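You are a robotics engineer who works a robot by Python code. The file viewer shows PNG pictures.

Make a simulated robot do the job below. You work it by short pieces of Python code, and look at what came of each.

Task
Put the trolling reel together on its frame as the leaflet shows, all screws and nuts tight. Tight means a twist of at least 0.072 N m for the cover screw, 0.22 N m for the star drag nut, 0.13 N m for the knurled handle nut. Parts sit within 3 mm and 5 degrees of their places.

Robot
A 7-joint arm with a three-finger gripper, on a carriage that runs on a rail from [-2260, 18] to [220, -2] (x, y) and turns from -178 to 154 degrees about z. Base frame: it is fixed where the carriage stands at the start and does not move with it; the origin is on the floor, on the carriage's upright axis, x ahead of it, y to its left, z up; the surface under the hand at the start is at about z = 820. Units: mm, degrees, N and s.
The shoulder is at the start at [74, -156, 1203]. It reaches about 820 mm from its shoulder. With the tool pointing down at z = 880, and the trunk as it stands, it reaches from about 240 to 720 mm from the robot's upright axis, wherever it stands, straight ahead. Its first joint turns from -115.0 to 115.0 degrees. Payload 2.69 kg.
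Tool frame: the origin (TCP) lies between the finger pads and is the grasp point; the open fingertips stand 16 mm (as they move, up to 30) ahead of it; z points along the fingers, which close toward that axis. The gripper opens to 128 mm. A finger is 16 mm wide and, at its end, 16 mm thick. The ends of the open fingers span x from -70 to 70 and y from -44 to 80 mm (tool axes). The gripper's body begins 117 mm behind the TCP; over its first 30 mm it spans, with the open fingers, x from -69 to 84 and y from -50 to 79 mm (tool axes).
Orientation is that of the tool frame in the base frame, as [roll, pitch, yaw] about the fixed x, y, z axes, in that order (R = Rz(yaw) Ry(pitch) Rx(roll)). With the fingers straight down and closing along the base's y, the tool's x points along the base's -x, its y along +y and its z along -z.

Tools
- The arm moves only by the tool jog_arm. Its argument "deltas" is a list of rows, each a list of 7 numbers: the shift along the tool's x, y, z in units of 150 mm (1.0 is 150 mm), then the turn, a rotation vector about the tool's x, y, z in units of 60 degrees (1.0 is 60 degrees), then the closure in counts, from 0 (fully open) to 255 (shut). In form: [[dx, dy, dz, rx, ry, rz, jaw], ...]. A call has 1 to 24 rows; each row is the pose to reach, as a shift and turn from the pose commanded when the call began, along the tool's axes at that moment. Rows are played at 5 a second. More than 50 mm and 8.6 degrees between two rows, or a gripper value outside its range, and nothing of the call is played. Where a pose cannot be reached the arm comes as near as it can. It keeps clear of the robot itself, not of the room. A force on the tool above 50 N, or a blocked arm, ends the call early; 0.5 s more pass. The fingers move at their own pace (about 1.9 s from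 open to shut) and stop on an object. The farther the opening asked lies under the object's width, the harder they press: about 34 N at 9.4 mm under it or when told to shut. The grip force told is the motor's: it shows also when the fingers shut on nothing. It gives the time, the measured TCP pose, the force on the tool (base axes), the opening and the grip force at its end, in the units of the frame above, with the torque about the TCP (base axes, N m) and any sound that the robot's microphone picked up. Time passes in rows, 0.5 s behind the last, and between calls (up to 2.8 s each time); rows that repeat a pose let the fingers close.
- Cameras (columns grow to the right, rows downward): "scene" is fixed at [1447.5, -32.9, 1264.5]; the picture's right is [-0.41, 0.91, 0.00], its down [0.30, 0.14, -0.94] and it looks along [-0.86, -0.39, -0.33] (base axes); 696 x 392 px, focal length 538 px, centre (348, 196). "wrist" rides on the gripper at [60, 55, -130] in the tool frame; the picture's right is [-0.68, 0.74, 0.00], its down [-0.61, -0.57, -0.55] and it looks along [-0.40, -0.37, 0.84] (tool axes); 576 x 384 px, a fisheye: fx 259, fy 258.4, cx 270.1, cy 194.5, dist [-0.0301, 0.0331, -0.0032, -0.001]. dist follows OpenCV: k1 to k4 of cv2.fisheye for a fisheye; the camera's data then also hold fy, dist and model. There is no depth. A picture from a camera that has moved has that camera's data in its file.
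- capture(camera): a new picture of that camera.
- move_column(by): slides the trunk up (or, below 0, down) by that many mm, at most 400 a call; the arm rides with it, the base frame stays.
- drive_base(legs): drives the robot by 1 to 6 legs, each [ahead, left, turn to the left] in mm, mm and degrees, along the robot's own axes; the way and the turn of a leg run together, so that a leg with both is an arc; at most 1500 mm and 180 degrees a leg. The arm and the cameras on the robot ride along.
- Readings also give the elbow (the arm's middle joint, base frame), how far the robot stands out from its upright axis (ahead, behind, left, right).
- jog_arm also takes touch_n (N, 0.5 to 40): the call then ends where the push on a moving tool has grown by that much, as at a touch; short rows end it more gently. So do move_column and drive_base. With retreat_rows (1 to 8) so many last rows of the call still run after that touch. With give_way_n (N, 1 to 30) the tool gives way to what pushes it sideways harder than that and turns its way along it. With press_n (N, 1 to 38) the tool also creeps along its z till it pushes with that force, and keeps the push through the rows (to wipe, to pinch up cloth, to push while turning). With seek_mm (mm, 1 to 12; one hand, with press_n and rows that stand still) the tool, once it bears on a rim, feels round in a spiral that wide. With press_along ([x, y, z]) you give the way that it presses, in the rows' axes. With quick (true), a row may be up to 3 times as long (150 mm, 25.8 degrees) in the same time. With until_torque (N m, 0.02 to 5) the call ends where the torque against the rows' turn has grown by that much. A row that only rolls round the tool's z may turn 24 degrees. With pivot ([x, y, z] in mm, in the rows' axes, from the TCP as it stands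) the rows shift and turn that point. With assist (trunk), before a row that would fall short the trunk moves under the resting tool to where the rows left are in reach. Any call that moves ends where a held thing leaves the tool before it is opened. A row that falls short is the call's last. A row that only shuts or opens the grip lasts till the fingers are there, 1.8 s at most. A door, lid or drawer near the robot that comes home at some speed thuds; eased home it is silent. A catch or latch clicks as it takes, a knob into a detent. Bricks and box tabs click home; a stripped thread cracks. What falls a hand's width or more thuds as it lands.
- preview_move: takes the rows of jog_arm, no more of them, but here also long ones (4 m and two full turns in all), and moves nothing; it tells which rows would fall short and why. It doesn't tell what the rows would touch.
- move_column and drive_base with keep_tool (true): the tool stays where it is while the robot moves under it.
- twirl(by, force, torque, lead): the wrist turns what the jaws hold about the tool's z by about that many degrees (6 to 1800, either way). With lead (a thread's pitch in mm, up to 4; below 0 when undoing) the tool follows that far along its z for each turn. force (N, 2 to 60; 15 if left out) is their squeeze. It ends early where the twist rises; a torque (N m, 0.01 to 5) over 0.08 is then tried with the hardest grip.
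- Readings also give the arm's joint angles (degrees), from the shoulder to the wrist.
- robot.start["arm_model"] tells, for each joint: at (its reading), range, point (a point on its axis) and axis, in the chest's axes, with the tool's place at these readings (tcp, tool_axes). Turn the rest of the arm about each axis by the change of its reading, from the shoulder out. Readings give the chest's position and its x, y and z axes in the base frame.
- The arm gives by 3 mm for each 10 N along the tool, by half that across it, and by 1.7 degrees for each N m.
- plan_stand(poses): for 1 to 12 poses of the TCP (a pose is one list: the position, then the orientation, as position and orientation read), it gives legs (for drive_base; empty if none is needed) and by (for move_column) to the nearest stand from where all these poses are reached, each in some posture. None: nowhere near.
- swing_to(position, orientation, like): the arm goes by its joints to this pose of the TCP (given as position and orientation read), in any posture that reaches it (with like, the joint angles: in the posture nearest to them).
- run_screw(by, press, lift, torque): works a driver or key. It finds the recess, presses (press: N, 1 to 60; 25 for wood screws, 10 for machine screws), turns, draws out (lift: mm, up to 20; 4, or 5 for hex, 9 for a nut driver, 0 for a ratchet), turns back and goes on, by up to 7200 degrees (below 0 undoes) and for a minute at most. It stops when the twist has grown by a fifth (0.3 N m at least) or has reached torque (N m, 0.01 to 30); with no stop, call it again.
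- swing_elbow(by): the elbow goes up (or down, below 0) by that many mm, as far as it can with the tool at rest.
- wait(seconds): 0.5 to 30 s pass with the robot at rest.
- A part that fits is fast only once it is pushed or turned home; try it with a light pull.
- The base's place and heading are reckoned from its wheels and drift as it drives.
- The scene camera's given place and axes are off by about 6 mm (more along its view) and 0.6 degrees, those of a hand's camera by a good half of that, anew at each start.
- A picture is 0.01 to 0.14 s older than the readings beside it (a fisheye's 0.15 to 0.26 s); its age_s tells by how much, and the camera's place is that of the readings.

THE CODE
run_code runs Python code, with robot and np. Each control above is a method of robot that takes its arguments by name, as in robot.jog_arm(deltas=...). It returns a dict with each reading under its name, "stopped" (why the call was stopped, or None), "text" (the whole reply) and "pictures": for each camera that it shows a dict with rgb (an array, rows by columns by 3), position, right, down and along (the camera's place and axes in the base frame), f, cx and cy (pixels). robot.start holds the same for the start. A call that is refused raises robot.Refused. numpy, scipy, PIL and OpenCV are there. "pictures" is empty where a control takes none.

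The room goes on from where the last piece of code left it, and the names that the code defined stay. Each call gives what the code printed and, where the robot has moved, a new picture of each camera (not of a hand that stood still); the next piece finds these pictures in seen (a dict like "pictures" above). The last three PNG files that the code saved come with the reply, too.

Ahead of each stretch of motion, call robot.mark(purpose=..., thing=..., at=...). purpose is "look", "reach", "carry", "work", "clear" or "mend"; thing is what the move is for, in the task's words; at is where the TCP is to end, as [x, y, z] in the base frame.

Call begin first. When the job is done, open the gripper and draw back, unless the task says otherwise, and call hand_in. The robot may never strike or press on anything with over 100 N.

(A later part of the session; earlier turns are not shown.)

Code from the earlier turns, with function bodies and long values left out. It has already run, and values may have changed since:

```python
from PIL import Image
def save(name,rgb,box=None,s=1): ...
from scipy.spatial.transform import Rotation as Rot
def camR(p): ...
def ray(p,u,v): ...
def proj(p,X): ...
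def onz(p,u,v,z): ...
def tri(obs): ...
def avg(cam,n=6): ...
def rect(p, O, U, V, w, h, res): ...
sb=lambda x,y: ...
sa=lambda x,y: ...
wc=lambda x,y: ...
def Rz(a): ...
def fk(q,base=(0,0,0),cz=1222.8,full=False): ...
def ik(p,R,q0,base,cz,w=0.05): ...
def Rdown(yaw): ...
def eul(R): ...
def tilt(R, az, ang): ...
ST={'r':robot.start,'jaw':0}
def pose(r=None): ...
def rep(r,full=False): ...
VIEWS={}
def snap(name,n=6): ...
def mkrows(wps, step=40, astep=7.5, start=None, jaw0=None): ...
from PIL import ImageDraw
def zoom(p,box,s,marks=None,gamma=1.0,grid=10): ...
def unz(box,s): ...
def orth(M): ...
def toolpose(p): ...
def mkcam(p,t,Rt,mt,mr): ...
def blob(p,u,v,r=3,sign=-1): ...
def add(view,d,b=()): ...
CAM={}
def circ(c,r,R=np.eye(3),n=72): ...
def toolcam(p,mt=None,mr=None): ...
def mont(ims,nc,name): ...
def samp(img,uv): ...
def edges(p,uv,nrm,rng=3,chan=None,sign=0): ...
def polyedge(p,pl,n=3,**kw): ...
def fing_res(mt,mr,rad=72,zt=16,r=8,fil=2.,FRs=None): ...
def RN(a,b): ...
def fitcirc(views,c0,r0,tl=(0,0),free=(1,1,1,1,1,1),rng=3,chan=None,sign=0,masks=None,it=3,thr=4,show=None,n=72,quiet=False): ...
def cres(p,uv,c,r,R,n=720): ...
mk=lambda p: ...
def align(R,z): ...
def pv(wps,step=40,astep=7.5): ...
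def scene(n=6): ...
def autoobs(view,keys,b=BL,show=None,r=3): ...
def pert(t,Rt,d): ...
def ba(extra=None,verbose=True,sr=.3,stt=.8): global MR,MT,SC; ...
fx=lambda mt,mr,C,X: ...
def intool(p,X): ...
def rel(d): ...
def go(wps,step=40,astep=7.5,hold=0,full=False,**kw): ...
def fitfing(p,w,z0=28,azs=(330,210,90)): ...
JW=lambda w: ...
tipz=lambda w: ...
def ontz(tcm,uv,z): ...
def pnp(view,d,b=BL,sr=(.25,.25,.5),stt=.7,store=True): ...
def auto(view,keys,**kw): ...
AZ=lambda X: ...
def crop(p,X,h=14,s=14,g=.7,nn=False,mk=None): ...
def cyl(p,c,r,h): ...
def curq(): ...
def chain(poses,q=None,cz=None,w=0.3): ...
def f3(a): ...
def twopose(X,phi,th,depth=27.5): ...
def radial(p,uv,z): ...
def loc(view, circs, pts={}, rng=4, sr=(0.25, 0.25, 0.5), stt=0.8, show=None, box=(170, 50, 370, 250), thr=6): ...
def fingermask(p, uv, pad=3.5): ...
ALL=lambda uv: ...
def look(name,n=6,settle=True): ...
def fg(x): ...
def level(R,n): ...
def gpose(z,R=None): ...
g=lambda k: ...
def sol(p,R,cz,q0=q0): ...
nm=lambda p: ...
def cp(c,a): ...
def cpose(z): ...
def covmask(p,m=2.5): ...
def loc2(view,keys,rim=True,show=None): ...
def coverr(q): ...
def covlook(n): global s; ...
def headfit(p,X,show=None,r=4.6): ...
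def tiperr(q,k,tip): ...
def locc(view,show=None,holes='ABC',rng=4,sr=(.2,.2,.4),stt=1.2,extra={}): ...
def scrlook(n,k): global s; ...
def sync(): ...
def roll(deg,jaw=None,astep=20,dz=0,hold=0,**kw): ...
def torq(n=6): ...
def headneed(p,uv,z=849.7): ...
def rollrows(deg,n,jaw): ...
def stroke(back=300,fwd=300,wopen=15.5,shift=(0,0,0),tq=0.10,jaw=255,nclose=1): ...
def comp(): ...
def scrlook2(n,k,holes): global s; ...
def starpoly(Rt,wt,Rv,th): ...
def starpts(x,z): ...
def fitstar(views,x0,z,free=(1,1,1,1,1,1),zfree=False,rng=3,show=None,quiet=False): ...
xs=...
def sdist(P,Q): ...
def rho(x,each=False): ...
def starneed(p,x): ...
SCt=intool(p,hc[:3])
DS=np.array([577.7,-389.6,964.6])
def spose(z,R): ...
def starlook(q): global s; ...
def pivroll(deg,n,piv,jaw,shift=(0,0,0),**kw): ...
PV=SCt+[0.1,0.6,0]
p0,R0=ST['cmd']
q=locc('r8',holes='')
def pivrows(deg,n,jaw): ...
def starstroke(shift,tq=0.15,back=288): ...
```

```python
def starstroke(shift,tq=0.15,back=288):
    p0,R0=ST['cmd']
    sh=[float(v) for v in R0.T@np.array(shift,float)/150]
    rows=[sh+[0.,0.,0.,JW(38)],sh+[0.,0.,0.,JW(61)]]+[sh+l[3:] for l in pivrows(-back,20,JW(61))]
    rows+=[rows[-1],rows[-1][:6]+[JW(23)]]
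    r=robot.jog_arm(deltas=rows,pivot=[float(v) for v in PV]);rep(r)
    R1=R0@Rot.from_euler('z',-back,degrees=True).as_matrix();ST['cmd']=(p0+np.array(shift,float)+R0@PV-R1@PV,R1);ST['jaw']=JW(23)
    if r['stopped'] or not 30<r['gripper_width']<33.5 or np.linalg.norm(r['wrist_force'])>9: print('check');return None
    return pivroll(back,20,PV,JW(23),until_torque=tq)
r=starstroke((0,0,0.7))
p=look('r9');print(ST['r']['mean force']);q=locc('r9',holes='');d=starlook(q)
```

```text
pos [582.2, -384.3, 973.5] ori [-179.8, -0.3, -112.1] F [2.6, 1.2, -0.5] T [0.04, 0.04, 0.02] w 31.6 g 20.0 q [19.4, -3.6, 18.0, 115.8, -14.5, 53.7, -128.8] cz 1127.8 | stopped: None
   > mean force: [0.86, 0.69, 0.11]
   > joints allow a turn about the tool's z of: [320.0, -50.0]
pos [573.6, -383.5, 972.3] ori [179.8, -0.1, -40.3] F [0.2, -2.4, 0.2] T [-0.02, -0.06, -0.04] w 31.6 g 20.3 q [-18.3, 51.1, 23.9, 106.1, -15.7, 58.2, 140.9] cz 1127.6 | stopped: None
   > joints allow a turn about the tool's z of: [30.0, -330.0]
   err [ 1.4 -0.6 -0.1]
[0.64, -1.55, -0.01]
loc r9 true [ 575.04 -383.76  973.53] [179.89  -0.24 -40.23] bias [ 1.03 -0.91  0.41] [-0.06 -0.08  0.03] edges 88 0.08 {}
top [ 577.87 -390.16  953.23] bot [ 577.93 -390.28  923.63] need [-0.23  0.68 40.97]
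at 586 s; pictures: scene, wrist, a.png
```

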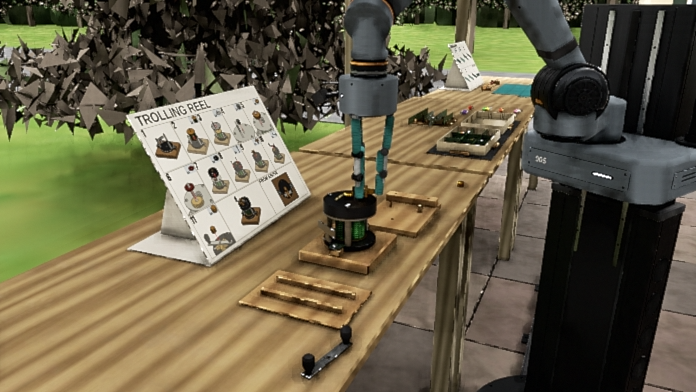

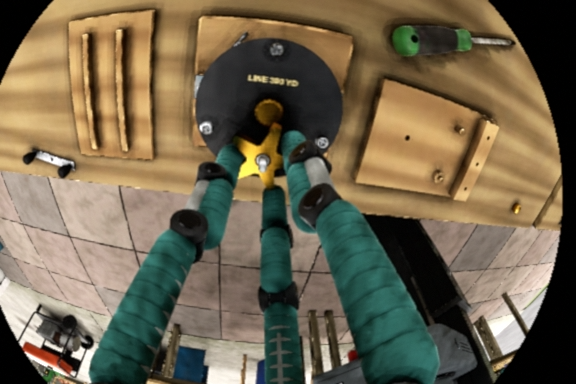

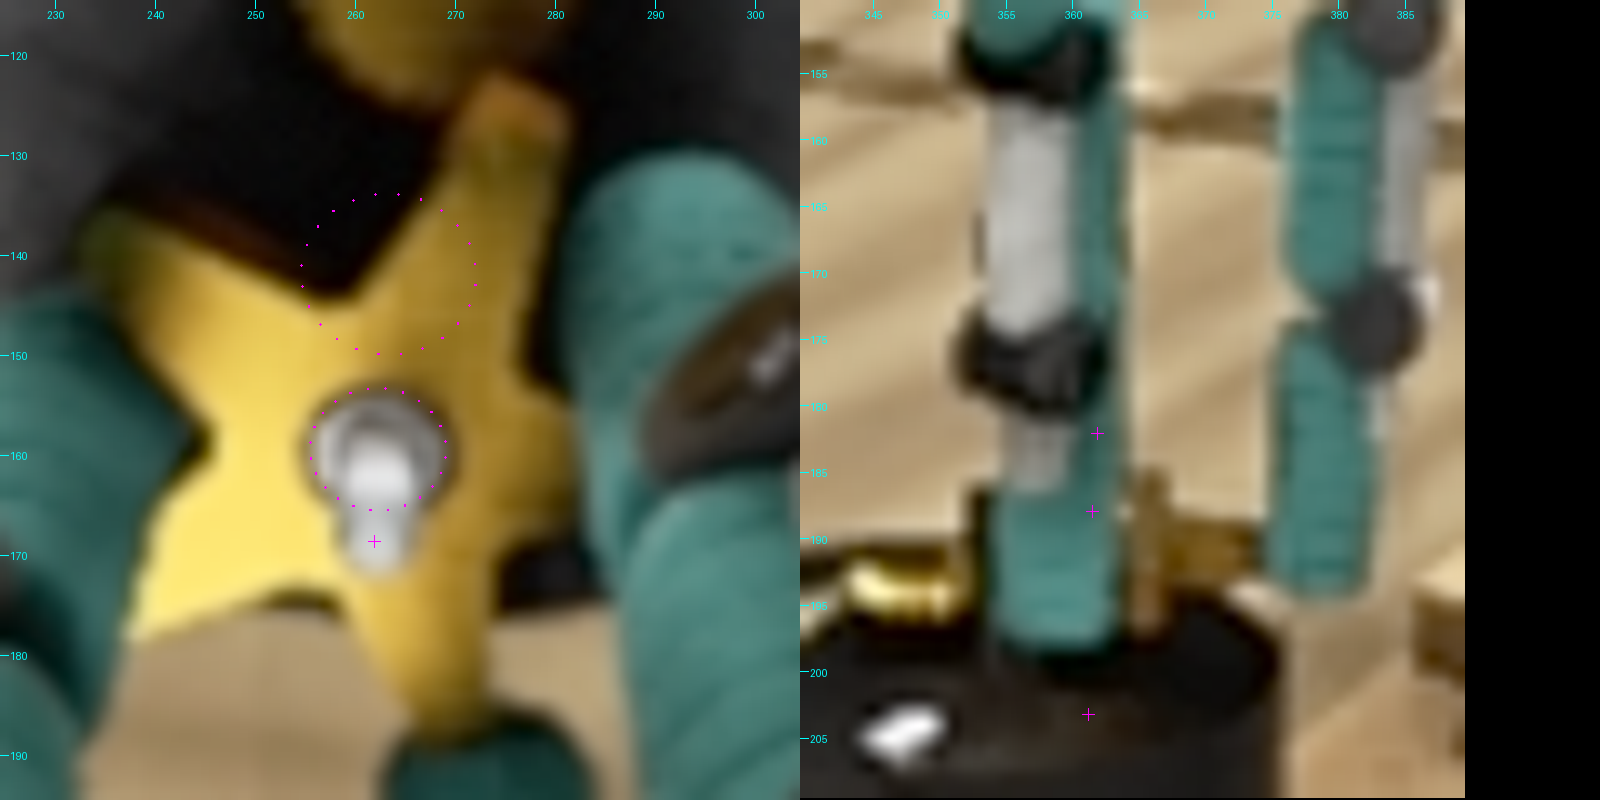

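```python
for i in range(5):
    r=starstroke(comp()*0.6+[0,0,0.2])
    if r is None or r['stopped']: break
p=look('r10');print(ST['r']['mean force']);q=locc('r10',holes='');d=starlook(q)
```

```text
pos [582.1, -385.1, 973.8] ori [-179.9, -0.2, -112.4] F [-1.3, -1.3, -0.1] T [0.0, -0.02, 0.03] w 31.6 g 20.0 q [19.2, -3.4, 18.0, 115.7, -14.5, 53.8, -128.6] cz 1126.1 | stopped: None
   > mean force: [-0.71, -0.7, -0.06]
   > joints allow a turn about the tool's z of: [320.0, -50.0]
pos [573.2, -383.3, 973.2] ori [-180.0, 0.0, -40.6] F [-2.3, 2.2, -0.5] T [-0.04, 0.0, 0.02] w 31.6 g 20.6 q [-18.2, 51.0, 24.2, 105.5, -15.8, 58.8, 140.9] cz 1126.0 | stopped: None
   > joints allow a turn about the tool's z of: [30.0, -330.0]
   err [ 0.9 -0.2  0.6]
pos [581.1, -384.5, 974.2] ori [179.9, -0.3, -112.1] F [-0.9, -2.3, -0.3] T [-0.01, 0.02, -0.05] w 31.6 g 20.7 q [19.3, -3.7, 18.0, 115.2, -14.9, 54.5, -128.8] cz 1126.6 | stopped: None
   > mean force: [-0.93, -0.74, -0.16]
   > joints allow a turn about the tool's z of: [320.0, -50.0]
pos [573.1, -384.5, 973.5] ori [179.9, 0.0, -27.1] F [1.7, 0.8, 0.3] T [0.02, 0.01, -0.08] w 31.6 g 20.5 q [-16.5, 49.0, 23.4, 106.5, -15.7, 58.5, 127.7] cz 1126.0 | stopped: stopped in row 20: the torque grew by the amount asked; the commanded pose is now the measured one
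   > joints allow a turn about the tool's z of: [50.0, -320.0]
   > stopped in row 20: the torque grew by the amount asked; the commanded pose is now the measured one
[1.37, 0.9, 0.13]
loc r10 true [ 574.45 -384.24  974.34] [179.92  -0.   -26.96] bias [ 0.64 -0.53  0.84] [-0.04 -0.05  0.02] edges 91 0.07 {}
top [ 578.61 -389.76  954.  ] bot [ 578.59 -389.8   924.4 ] need [-0.89  0.2  40.2 ]
at 609 s; pictures: scene, wrist, a.png
```

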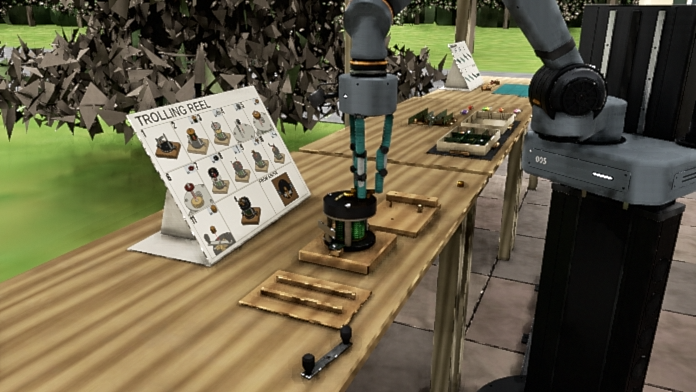

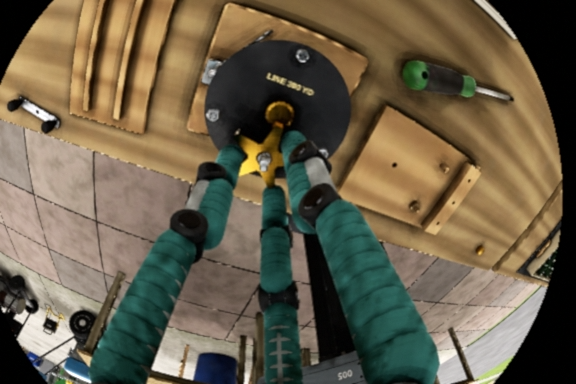

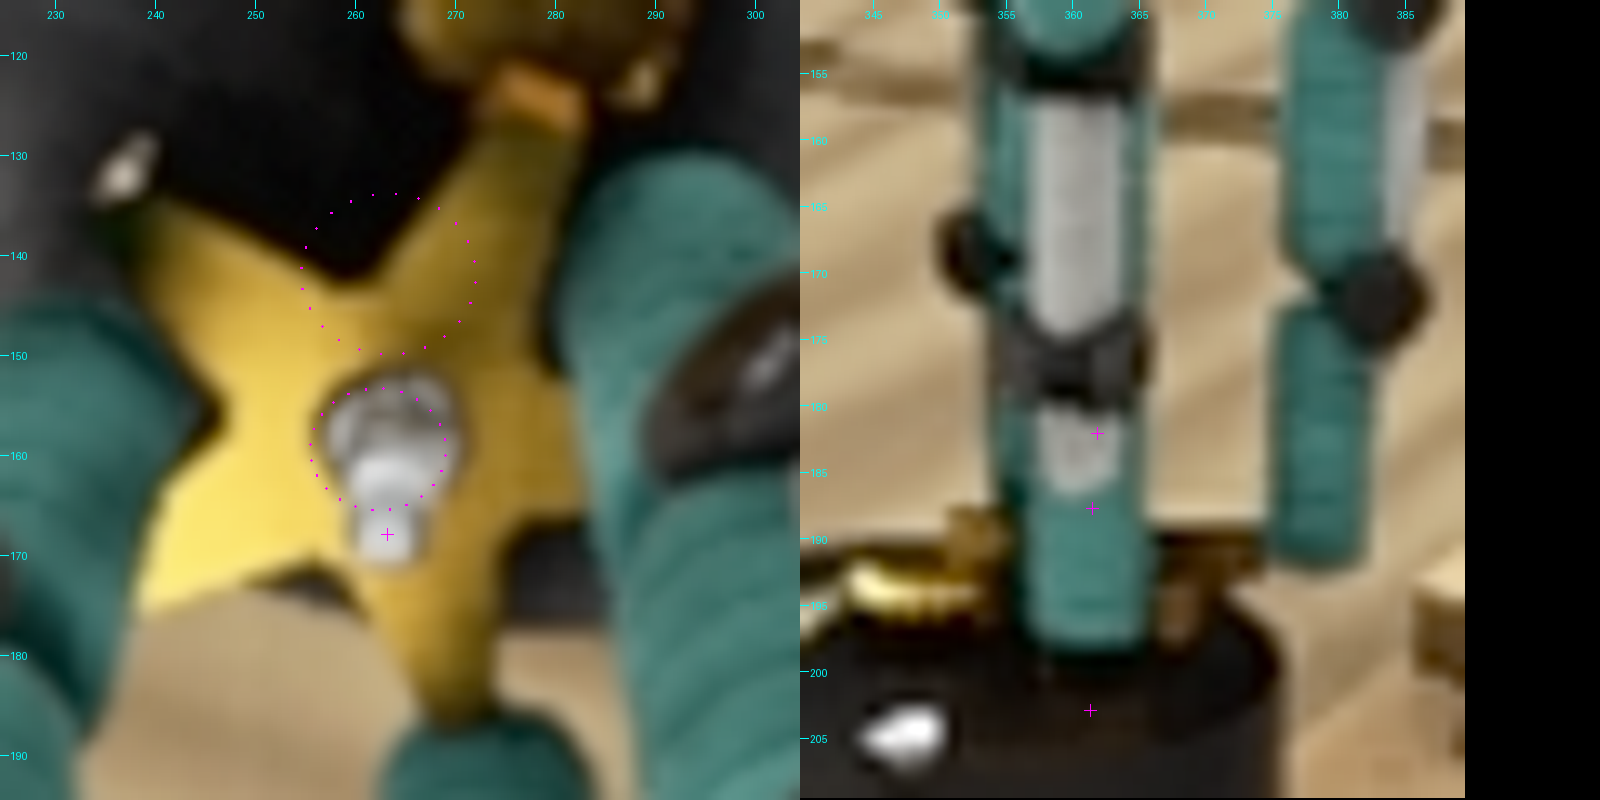

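```python
T0=torq(4)
tq=float(np.clip(0.32-T0[2],0.25,0.42));print(tq)
r=pivroll(40,20,PV+[0.6,0.6,0]*np.array([-0.5,0.7,0]),JW(23),until_torque=tq)
torq(2)
```

```text
T [ 0.01 -0.01 -0.03] +- [0.01 0.01 0.01] F [2.09 1.29 0.02] [-0.02, -0.05, -0.01, -0.02]
0.34500000000000003
pos [573.6, -384.1, 973.5] ori [179.9, 0.0, -44.9] F [-1.2, -1.2, -0.2] T [0.0, -0.03, 0.05] w 31.6 g 20.8 q [-18.6, 51.5, 24.1, 105.3, -16.0, 59.1, 145.1] cz 1126.0 | stopped: stopped in row 10: the torque grew by the amount asked; the commanded pose is now the measured one
   > joints allow a turn about the tool's z of: [30.0, -340.0]
   > stopped in row 10: the torque grew by the amount asked; the commanded pose is now the measured one
T [0.02 0.03 0.04] +- [0.01 0.   0.  ] F [-0.76 -0.16  0.22] [0.04, 0.05]
at 617 s; pictures: scene, wrist
```

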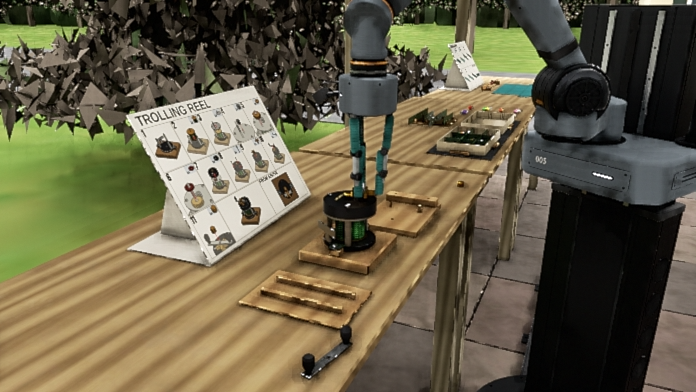

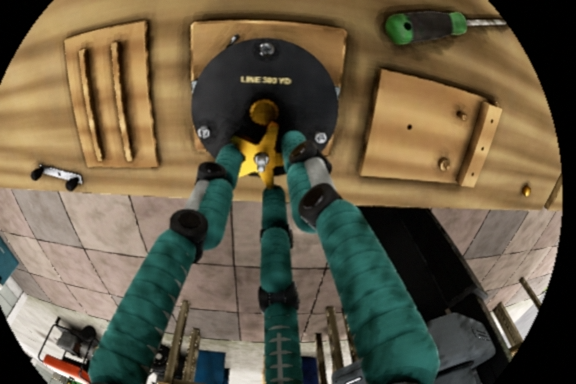

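```python
p0,R0=ST['cmd']
robot.mark(purpose='clear',thing='star drag nut',at=[574,-384,1005])
K=np.array([859,-297.5,853.])
wp=[(p0+[0,0,1],None,JW(36)),(None,None,JW(43)),(p0+[0,0,16],None,JW(43),16),(p0+[8,3,36],Rdown(-38),JW(40),35),([700,-350,1003],Rdown(-5),JW(34),45),([820,-310,950],Rdown(24),None,45),(K+[-3,-1,60],Rdown(31),None,30),(K+[0,0,45],Rdown(33),None,25)]
t=robot.preview_move(deltas=mkrows(wp+[(K+[0,0,8],None,None)],40,8.3,start=ST['cmd']))['text'];print(t)
assert 'every row' in t
r=go(wp[:3])
robot.mark(purpose='reach',thing='handle',at=[859,-297.5,862])
r=go(wp[3:],astep=8.3)
p=look('h1')
zoom(p,(200,20,340,200),5.5,[proj(p,circ(K,8.7,n=30)),proj(p,[896.2,-305.2,823.3])],.6).save('a.png')
s=scene();zoom(s,(285,290,375,390),9,[proj(s,K),proj(s,[896.2,-305.2,823.3])],.6).save('b.png')
```

```text
every row is in reach
pos [572.5, -382.6, 989.2] ori [179.9, -0.1, -44.9] F [-0.4, -1.1, 0.2] T [-0.01, -0.02, -0.01] w 44.0 g 0.1 q [-17.9, 50.6, 22.2, 104.0, -17.1, 62.9, 144.1] cz 1126.0 | stopped: None
   > joints allow a turn about the tool's z of: [30.0, -340.0]
   err [-1.1  1.5 -0.3] [-0.07 -0.07 -0.  ]
pos [861.1, -295.7, 896.6] ori [180.0, 0.1, 33.1] F [0.1, 0.7, 0.3] T [-0.03, 0.0, -0.01] w 34.8 g 0.1 q [-14.9, 9.9, 60.6, 52.4, -22.6, 79.2, 98.3] cz 1126.0 | stopped: None
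   > joints allow a turn about the tool's z of: [80.0, -270.0]
   err [ 2.1  1.8 -1.4] [-0.05  0.08  0.1 ]
at 622 s; pictures: scene, wrist, a.png, b.png
```

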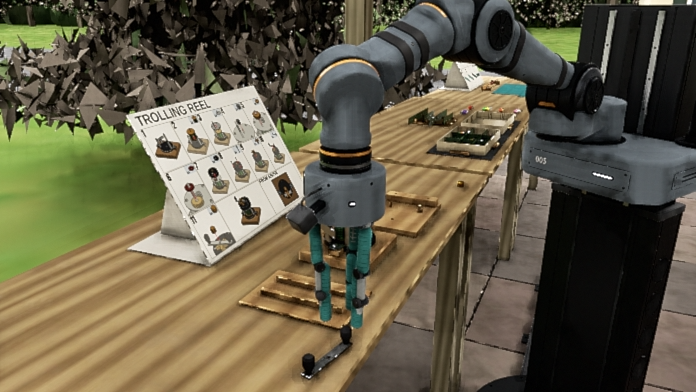

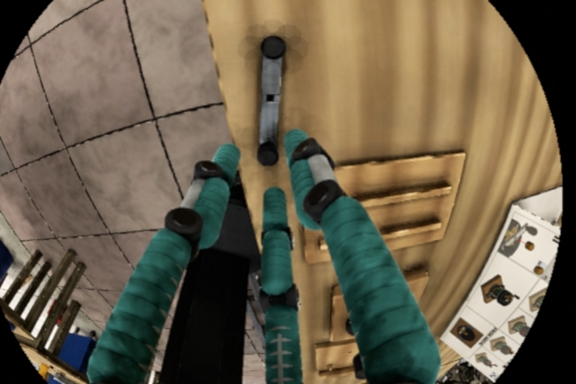

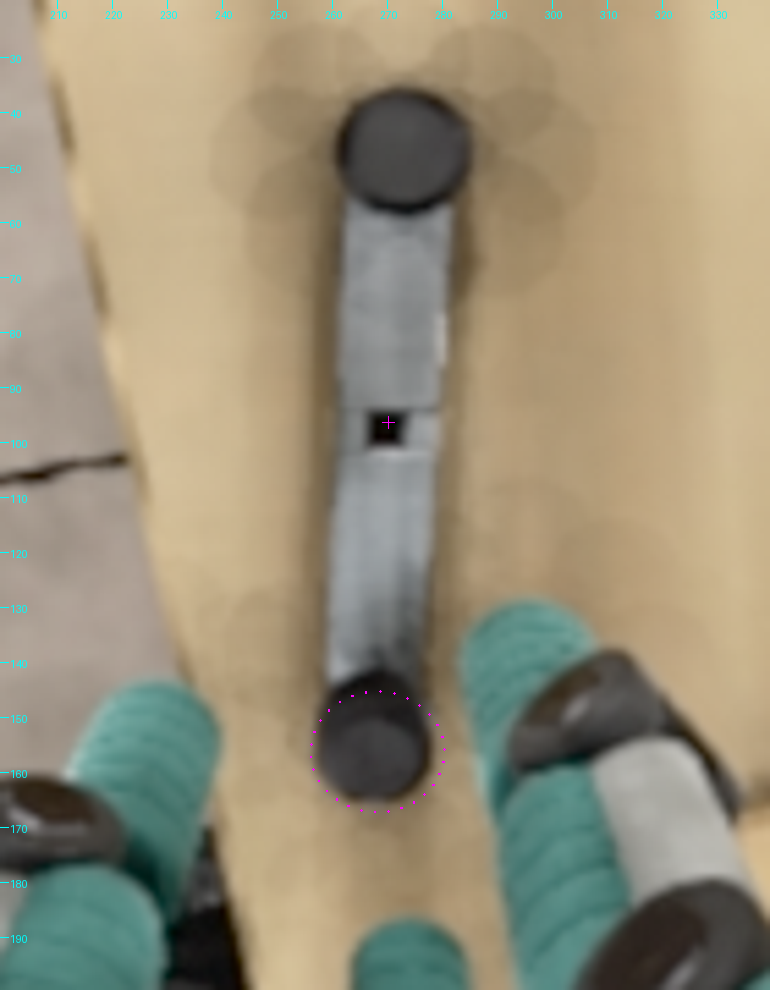

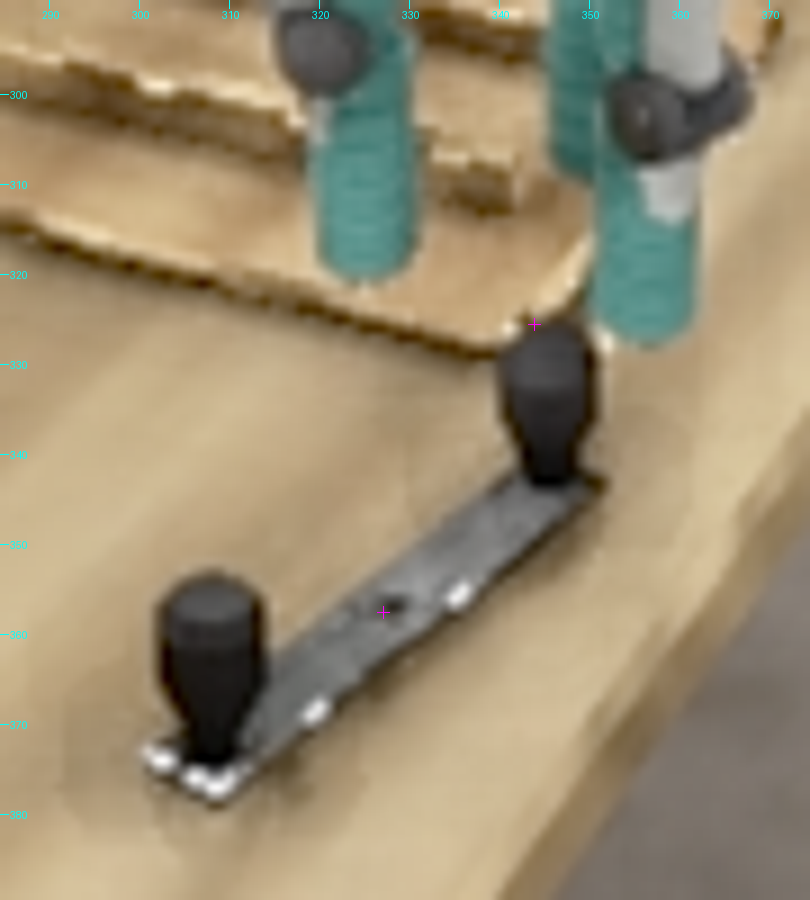

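```python
K1,e1=tri([(p,267.7,157.5),(s,345.5,328.5)]);K2,e2=tri([(p,272.7,47),(s,308,356.5)]);HH,e3=tri([(p,269.5,97.5),(s,328,356.8)])
print(K1,e1,K2,e2,HH,e3,np.degrees(np.arctan2(*(K2-K1)[1::-1])))
k1=fitcirc([p],K1-[0,0,4],7.5,free=(1,1,0,1,0,0),rng=2,chan=(1,1,1),sign=1,masks=[lambda q,a:q[:,1]>150])
ims=[]
def plan(q,c,z,h=12,res=.06,g=.8):
    im=Image.fromarray((255*(rect(q,[c[0]-h,c[1]+h,z],[1,0,0],[0,-1,0],2*h,2*h,res)/255.)**g).astype('uint8'));d=ImageDraw.Draw(im);n=im.width
    for t in np.arange(-h+h%3,h,3): d.line([(t+h)/res,0,(t+h)/res,8],fill=(0,255,255));d.line([0,(t+h)/res,8,(t+h)/res],fill=(0,255,255))
    d.line([n/2-5,n/2,n/2+5,n/2],fill=(255,0,255));d.line([n/2,n/2-5,n/2,n/2+5],fill=(255,0,255));return im
ims.append(plan(p,HH,823.5))
for k in ('r10','r9','c9','c12','w12'): ims.append(plan(CAM[k],DS,955.5,g=1.2))
mont(ims,3,'a.png')
```

```text
[ 855.29 -296.63  846.37] [array([ 0.2, -0.2]), array([ 0.1, -0.1])] [ 934.45 -313.18  847.99] [array([-0.,  0.]), array([-0.,  0.])] [ 895.44 -304.5   824.21] [array([-0.2,  0.2]), array([-0.1,  0. ])] -11.811007310358722
circle [ 854.59 -296.14  842.37    8.49    0.      0.  ] n 50 mad 0.15
at 622 s; pictures: a.png
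```

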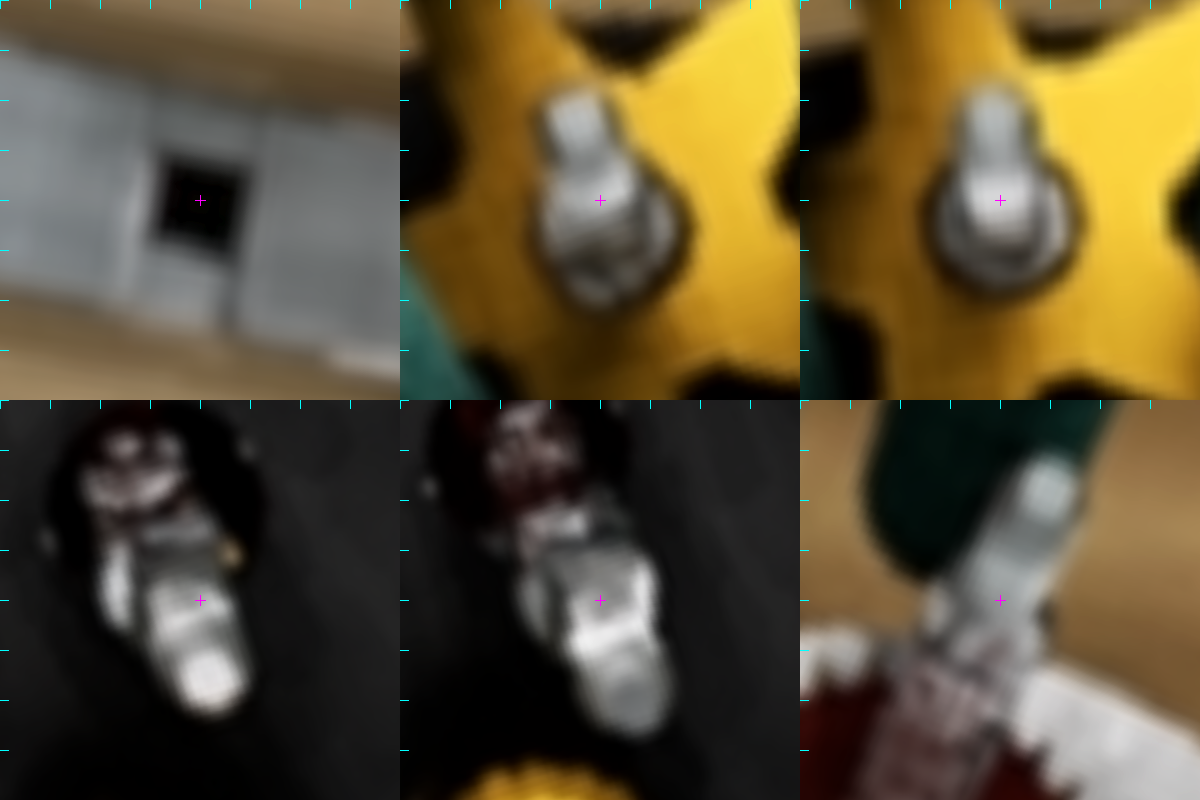

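```python
FC=np.array([-0.05,-0.55,0])
Kc=np.array([855.0,-296.4,862.0])
d=Kc-(p['t']+p['Rtool']@FC);print(d)
p0,R0=ST['cmd']
r=go([(p0+[d[0],d[1],-12],None,JW(32),6),(p0+d,None,JW(28),8)],touch_n=3)
p=look('h2')
k1=fitcirc([p],[855,-296.4,843],8.2,free=(1,1,0,1,0,0),rng=3,chan=(1,1,1),sign=1,masks=[lambda q,a:(q[:,1]>163)&~fingermask(p,q)],show='a.png')
print(intool(p,k1[:3]),k1[:3]-(p['t']+p['Rtool']@FC))
s=scene();zoom(s,(310,300,375,360),12,[proj(s,p['t']+[0,0,-30])],.6).save('b.png')
```

```text
[ -6.26  -0.5  -35.32]
pos [852.3, -298.1, 862.7] ori [-179.9, 0.2, 33.0] F [-0.1, 0.2, -0.2] T [-0.01, 0.03, 0.01] w 29.0 g 0.0 q [-16.4, 12.5, 61.9, 58.3, -19.6, 70.4, 100.4] cz 1126.0 | stopped: None
   > joints allow a turn about the tool's z of: [80.0, -280.0]
   err [-0.4 -0.1  0. ] [-0.03  0.22 -0.  ]
circle [ 854.28 -296.1   843.      8.6     0.      0.  ] n 28 mad 0.1
[ 1.93  0.19 20.53] [  1.99   0.44 -20.53]
at 624 s; pictures: scene, wrist, a.png, b.png
```

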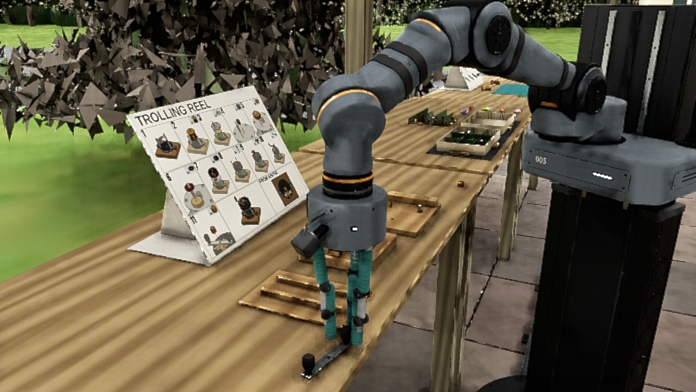

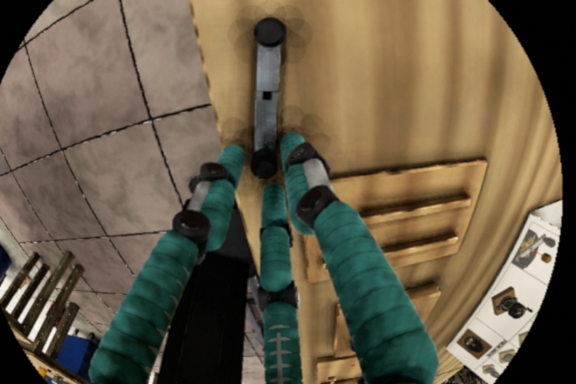

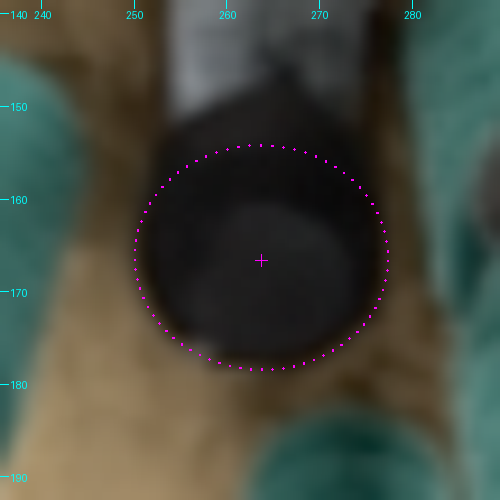

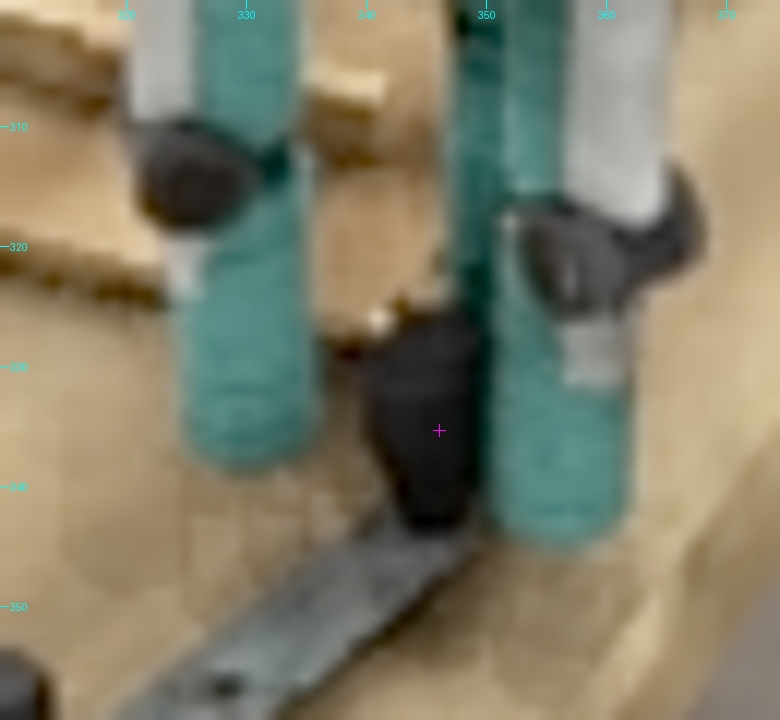

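```python
p0,R0=ST['cmd']
r=go([(p0+[1.7,.4,-.5],None,JW(22)),(None,None,JW(22)),(None,None,JW(6))],hold=2)
p=look('h3');print(ST['r']['mean force'],ST['r']['gripper_width'],ST['r']['grasp_force'])
zoom(p,(220,5,320,190),5.5,[],.6).save('a.png')
s=scene();zoom(s,(285,290,375,390),9,[],.6).save('b.png')
```

```text
pos [854.4, -297.2, 863.3] ori [-179.9, 0.2, 33.0] F [-0.7, 0.9, -0.7] T [-0.04, 0.03, 0.01] w 16.8 g 26.8 q [-16.1, 12.0, 62.5, 57.1, -19.9, 71.2, 100.3] cz 1126.0 | stopped: None
   > mean force: [-0.04, -0.02, 0.43]
   > joints allow a turn about the tool's z of: [80.0, -280.0]
   err [-0.   0.4  1.1] [-0.03  0.22 -0.  ]
[-0.3, 0.03, -0.38] 16.8 26.5
at 626 s; pictures: scene, wrist, a.png, b.png
```

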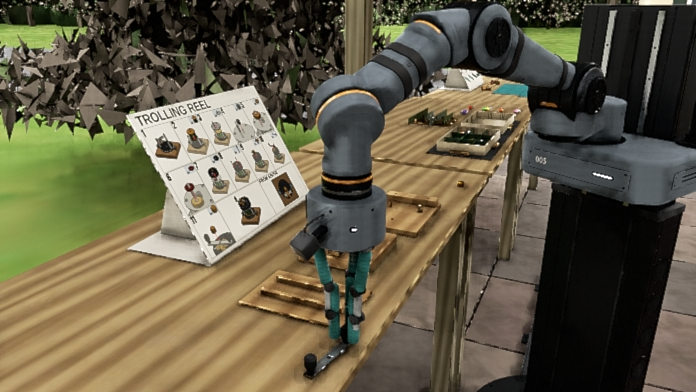

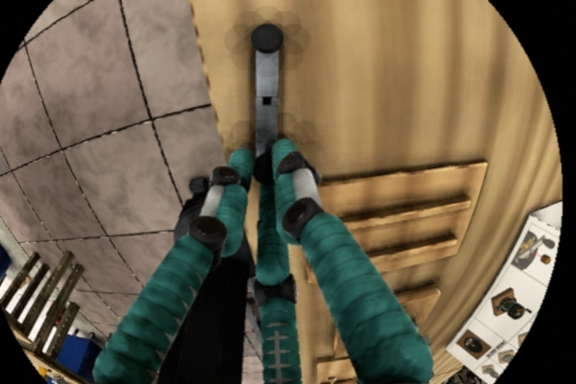

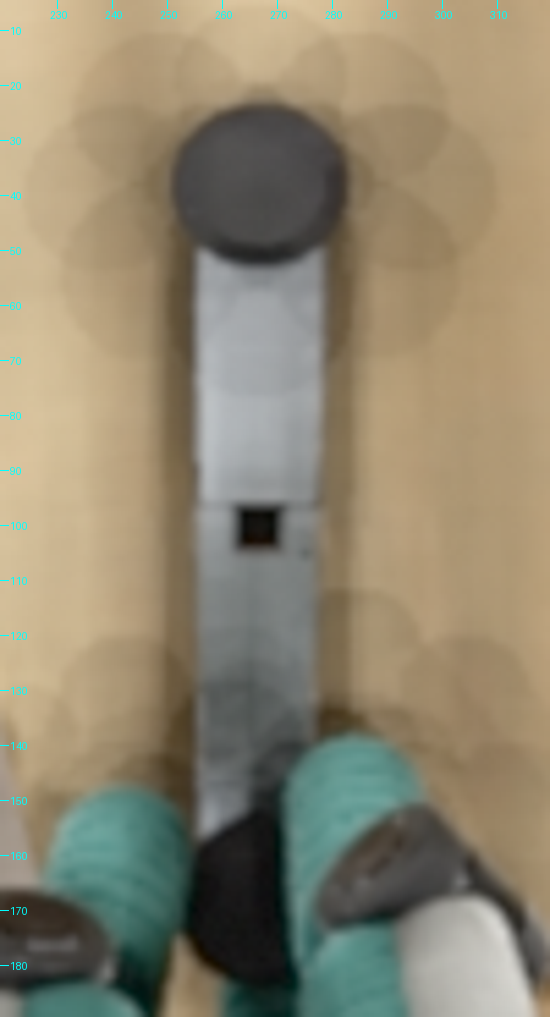

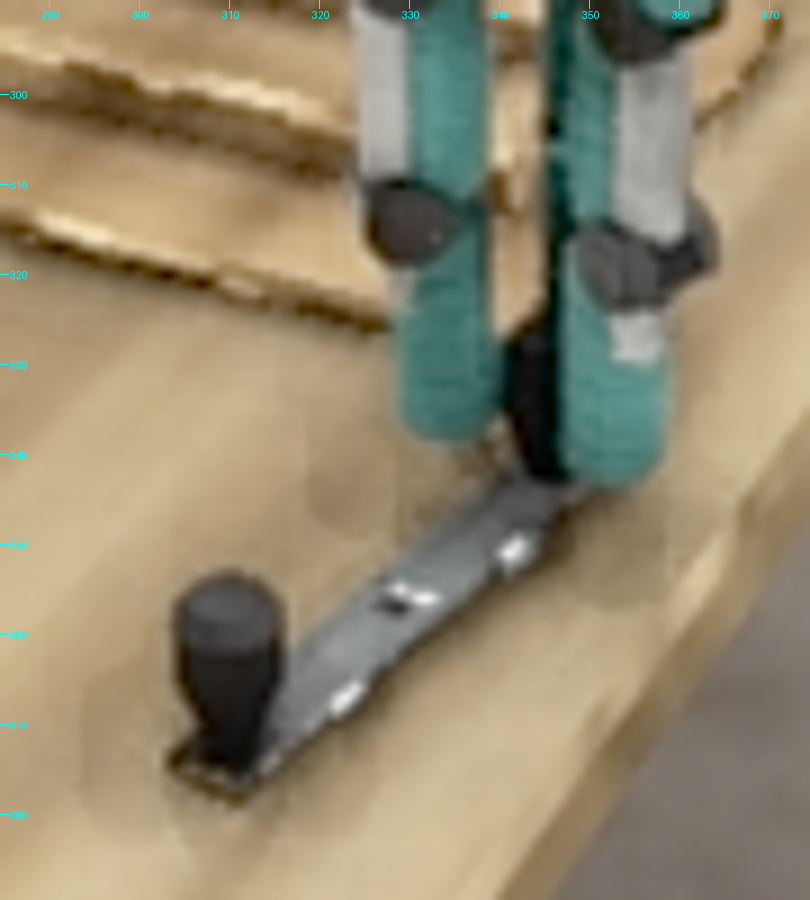

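```python
def barfit(p,zbar):
    uvh=np.array(blob(VIEWS[p['name']] if 'name' in p else p,266.4,100.3))
    H=onz(p,*uvh,zbar)
    rows=np.r_[np.arange(56,92,3.),np.arange(108,134,3.)];E=[]
    for x0,sg in ((255.3,-1),(278,1)):
        uv=np.c_[np.full(len(rows),x0),rows];e,m=edges(p,uv,np.tile([sg,0.],(len(rows),1)),4,(-1,0,2),-1);E.append(np.array([onz(p,*u,zbar) for u in e]))
    M=(E[0]+E[1])/2;a=np.polyfit(M[:,0],M[:,1],1);w=np.median(np.linalg.norm(E[0]-E[1],axis=1))
    print('hole',uvh.round(2),H.round(2),'az',round(np.degrees(np.arctan(a[0])),2),'width',w.round(2));return H,np.degrees(np.arctan(a[0]))
Hb,azb=barfit(p,823.8)
HTt=intool(p,Hb);dY=azb-eul(p['Rtool'])[2];print(HTt,dY)
Rh=Rdown(-0.7-dY)
def hpose(z,R=None):
    R=Rh if R is None else R;return np.r_[DS[:2],z]-R@HTt   # z: top of the bar
p0,R0=ST['cmd'];ST['cmd']=(p['t'].copy(),R0);p0=ST['cmd'][0]
wp=[(p0+[0,0,8],None,None,4),(p0+[-8,-3,40],Rdown(34),None,20),([770,-325,985],Rdown(37),None,35),([640,-365,1030],Rdown(41),None,40),(hpose(982)+[10,2,0],Rh,None,35),(hpose(974),Rh,None,7)]
t=robot.preview_move(deltas=mkrows(wp,40,8.3,start=ST['cmd']))['text'];print(t)
assert 'every row' in t
robot.mark(purpose='carry',thing='handle',at=[float(v) for v in hpose(957)])
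r=go(wp,astep=8.3)
p=look('h4')
zoom(p,(190,5,350,200),5,[proj(p,DS)],.6).save('a.png')
s=scene();zoom(s,(325,140,400,220),11,[proj(s,p['t']+p['Rtool']@HTt),proj(s,DS)],.6).save('b.png')
```

```text
hole [267.79  99.31] [ 894.47 -304.13  823.8 ] az -10.36 width 13.98
[28.89 28.4  39.95] -43.33385958118605
every row is in reach
pos [536.1, -389.6, 1012.4] ori [179.9, -0.2, 42.4] F [0.2, 0.6, -0.6] T [0.04, -0.02, -0.02] w 16.8 g 26.4 q [0.7, 31.7, 12.2, 113.4, -17.0, 63.7, 56.7] cz 1126.0 | stopped: None
   > joints allow a turn about the tool's z of: [120.0, -250.0]
   err [-1.1 -1.3 -1.6] [ 0.06 -0.21 -0.23]
at 631 s; pictures: scene, wrist, a.png, b.png
```

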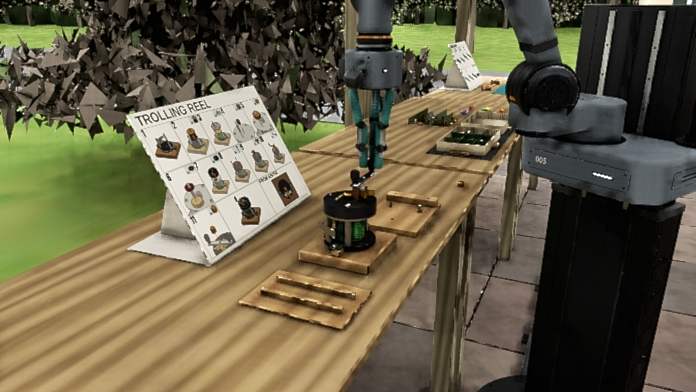

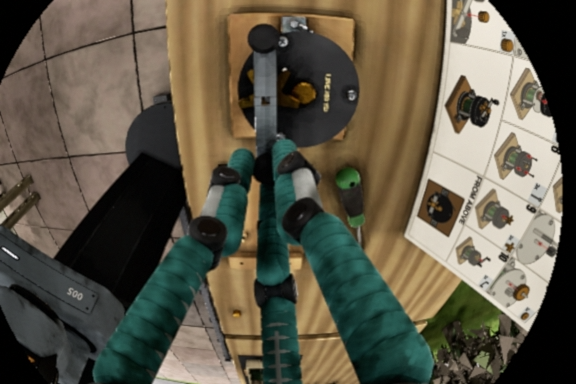

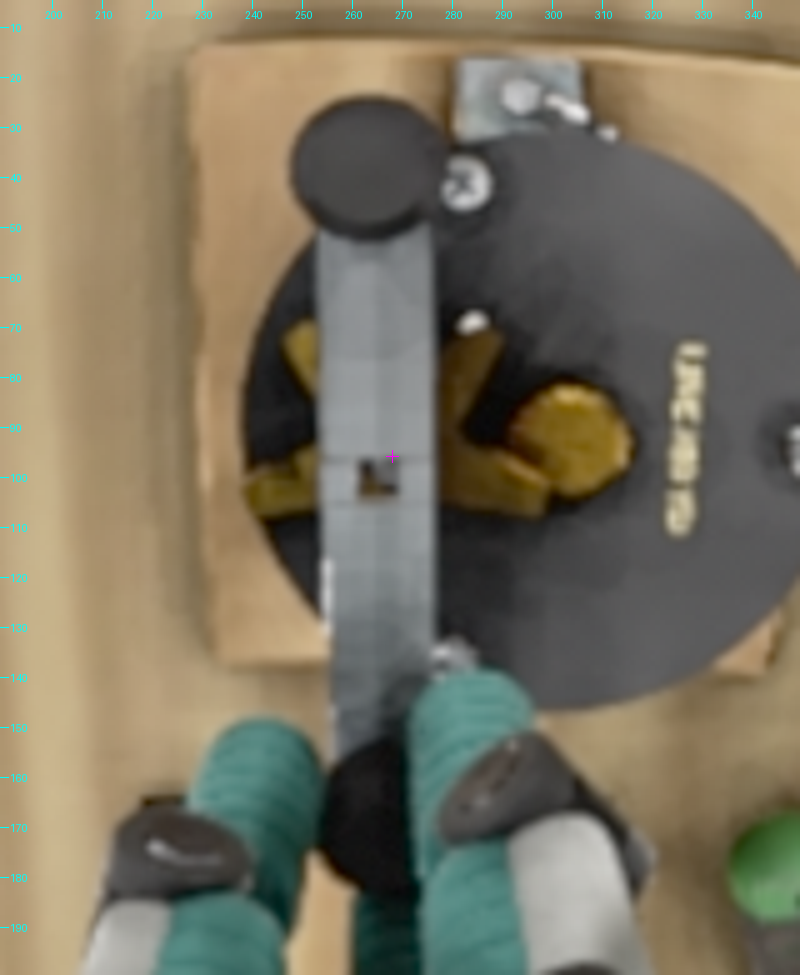

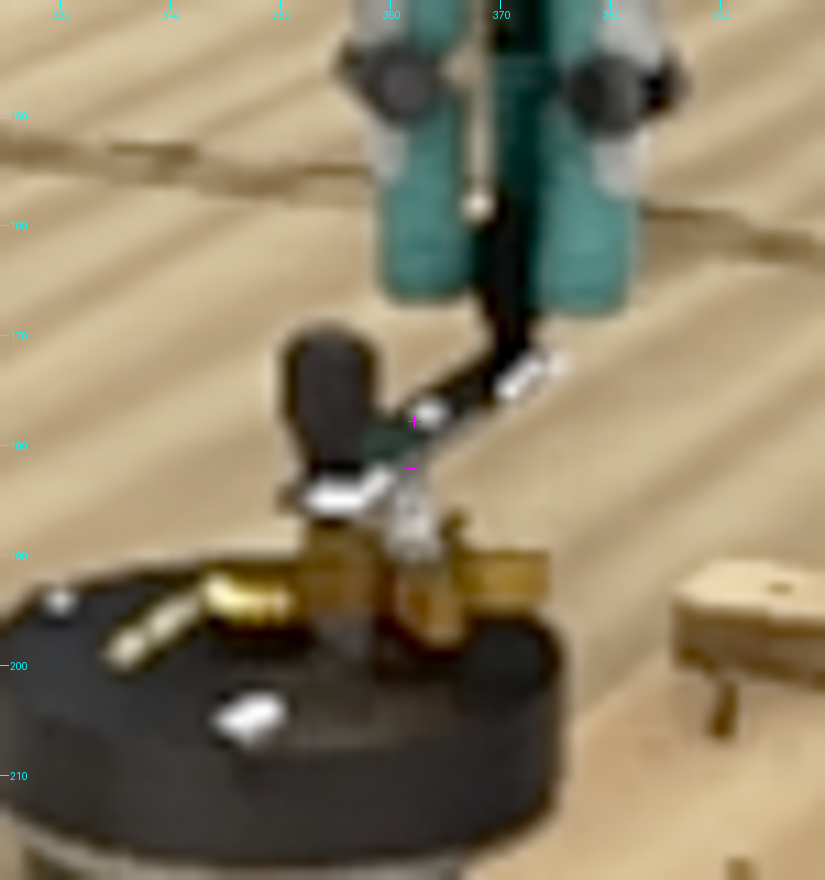

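```python
q=locc('h4',holes='',show='b.png')
def barfit2(q,uvh,zt=39.95):
    T=toolcam(VIEWS['h4']);Ht=onz(T,*uvh,zt)
    rows=np.r_[np.arange(56,68,2.),np.arange(108,134,2.)];E=[]
    for x0,sg in ((254.3,-1),(276.5,1)):
        uv=np.c_[np.full(len(rows),x0),rows];e,m=edges(q,uv,np.tile([sg,0.],(len(rows),1)),3);E.append(np.array([onz(T,*u,zt) for u in e]))
    M=q['t']+((E[0]+E[1])/2)@q['Rtool'].T;a=np.polyfit(M[:,0],M[:,1],1)
    H=q['t']+q['Rtool']@Ht
    print('hole tool',Ht.round(2),'base',H.round(2),'line y at hole',round(np.polyval(a,H[0]),2),'az',round(np.degrees(np.arctan(a[0])),2),'width',np.median(np.linalg.norm(E[0]-E[1],axis=1)).round(2),'need',(DS-H).round(2))
    return Ht,H,np.degrees(np.arctan(a[0]))
Ht,H,azb=barfit2(q,(265.0,100.6))
a=zoom(q,(250,85,282,117),22,[proj(q,DS),proj(q,circ(DS,2,n=20)),np.array([265,100.6])],.8,grid=5)
b=zoom(CAM['h3'],(250,85,282,117),22,[np.array([266.4,100.3])],.8,grid=5)
mont([a,b],2,'a.png')
```

```text
loc h4 true [ 538.53 -387.73 1014.94] [179.83  -0.35  42.42] bias [2.28 0.31 2.55] [ 0.03 -0.22  0.05] edges 93 0.1 {}
hole tool [29.46 26.51 39.95] base [ 578.43 -387.35  975.25] line y at hole -387.3 az 0.28 width 14.16 need [ -0.73  -2.25 -10.65]
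at 631 s; pictures: b.png, a.png
```

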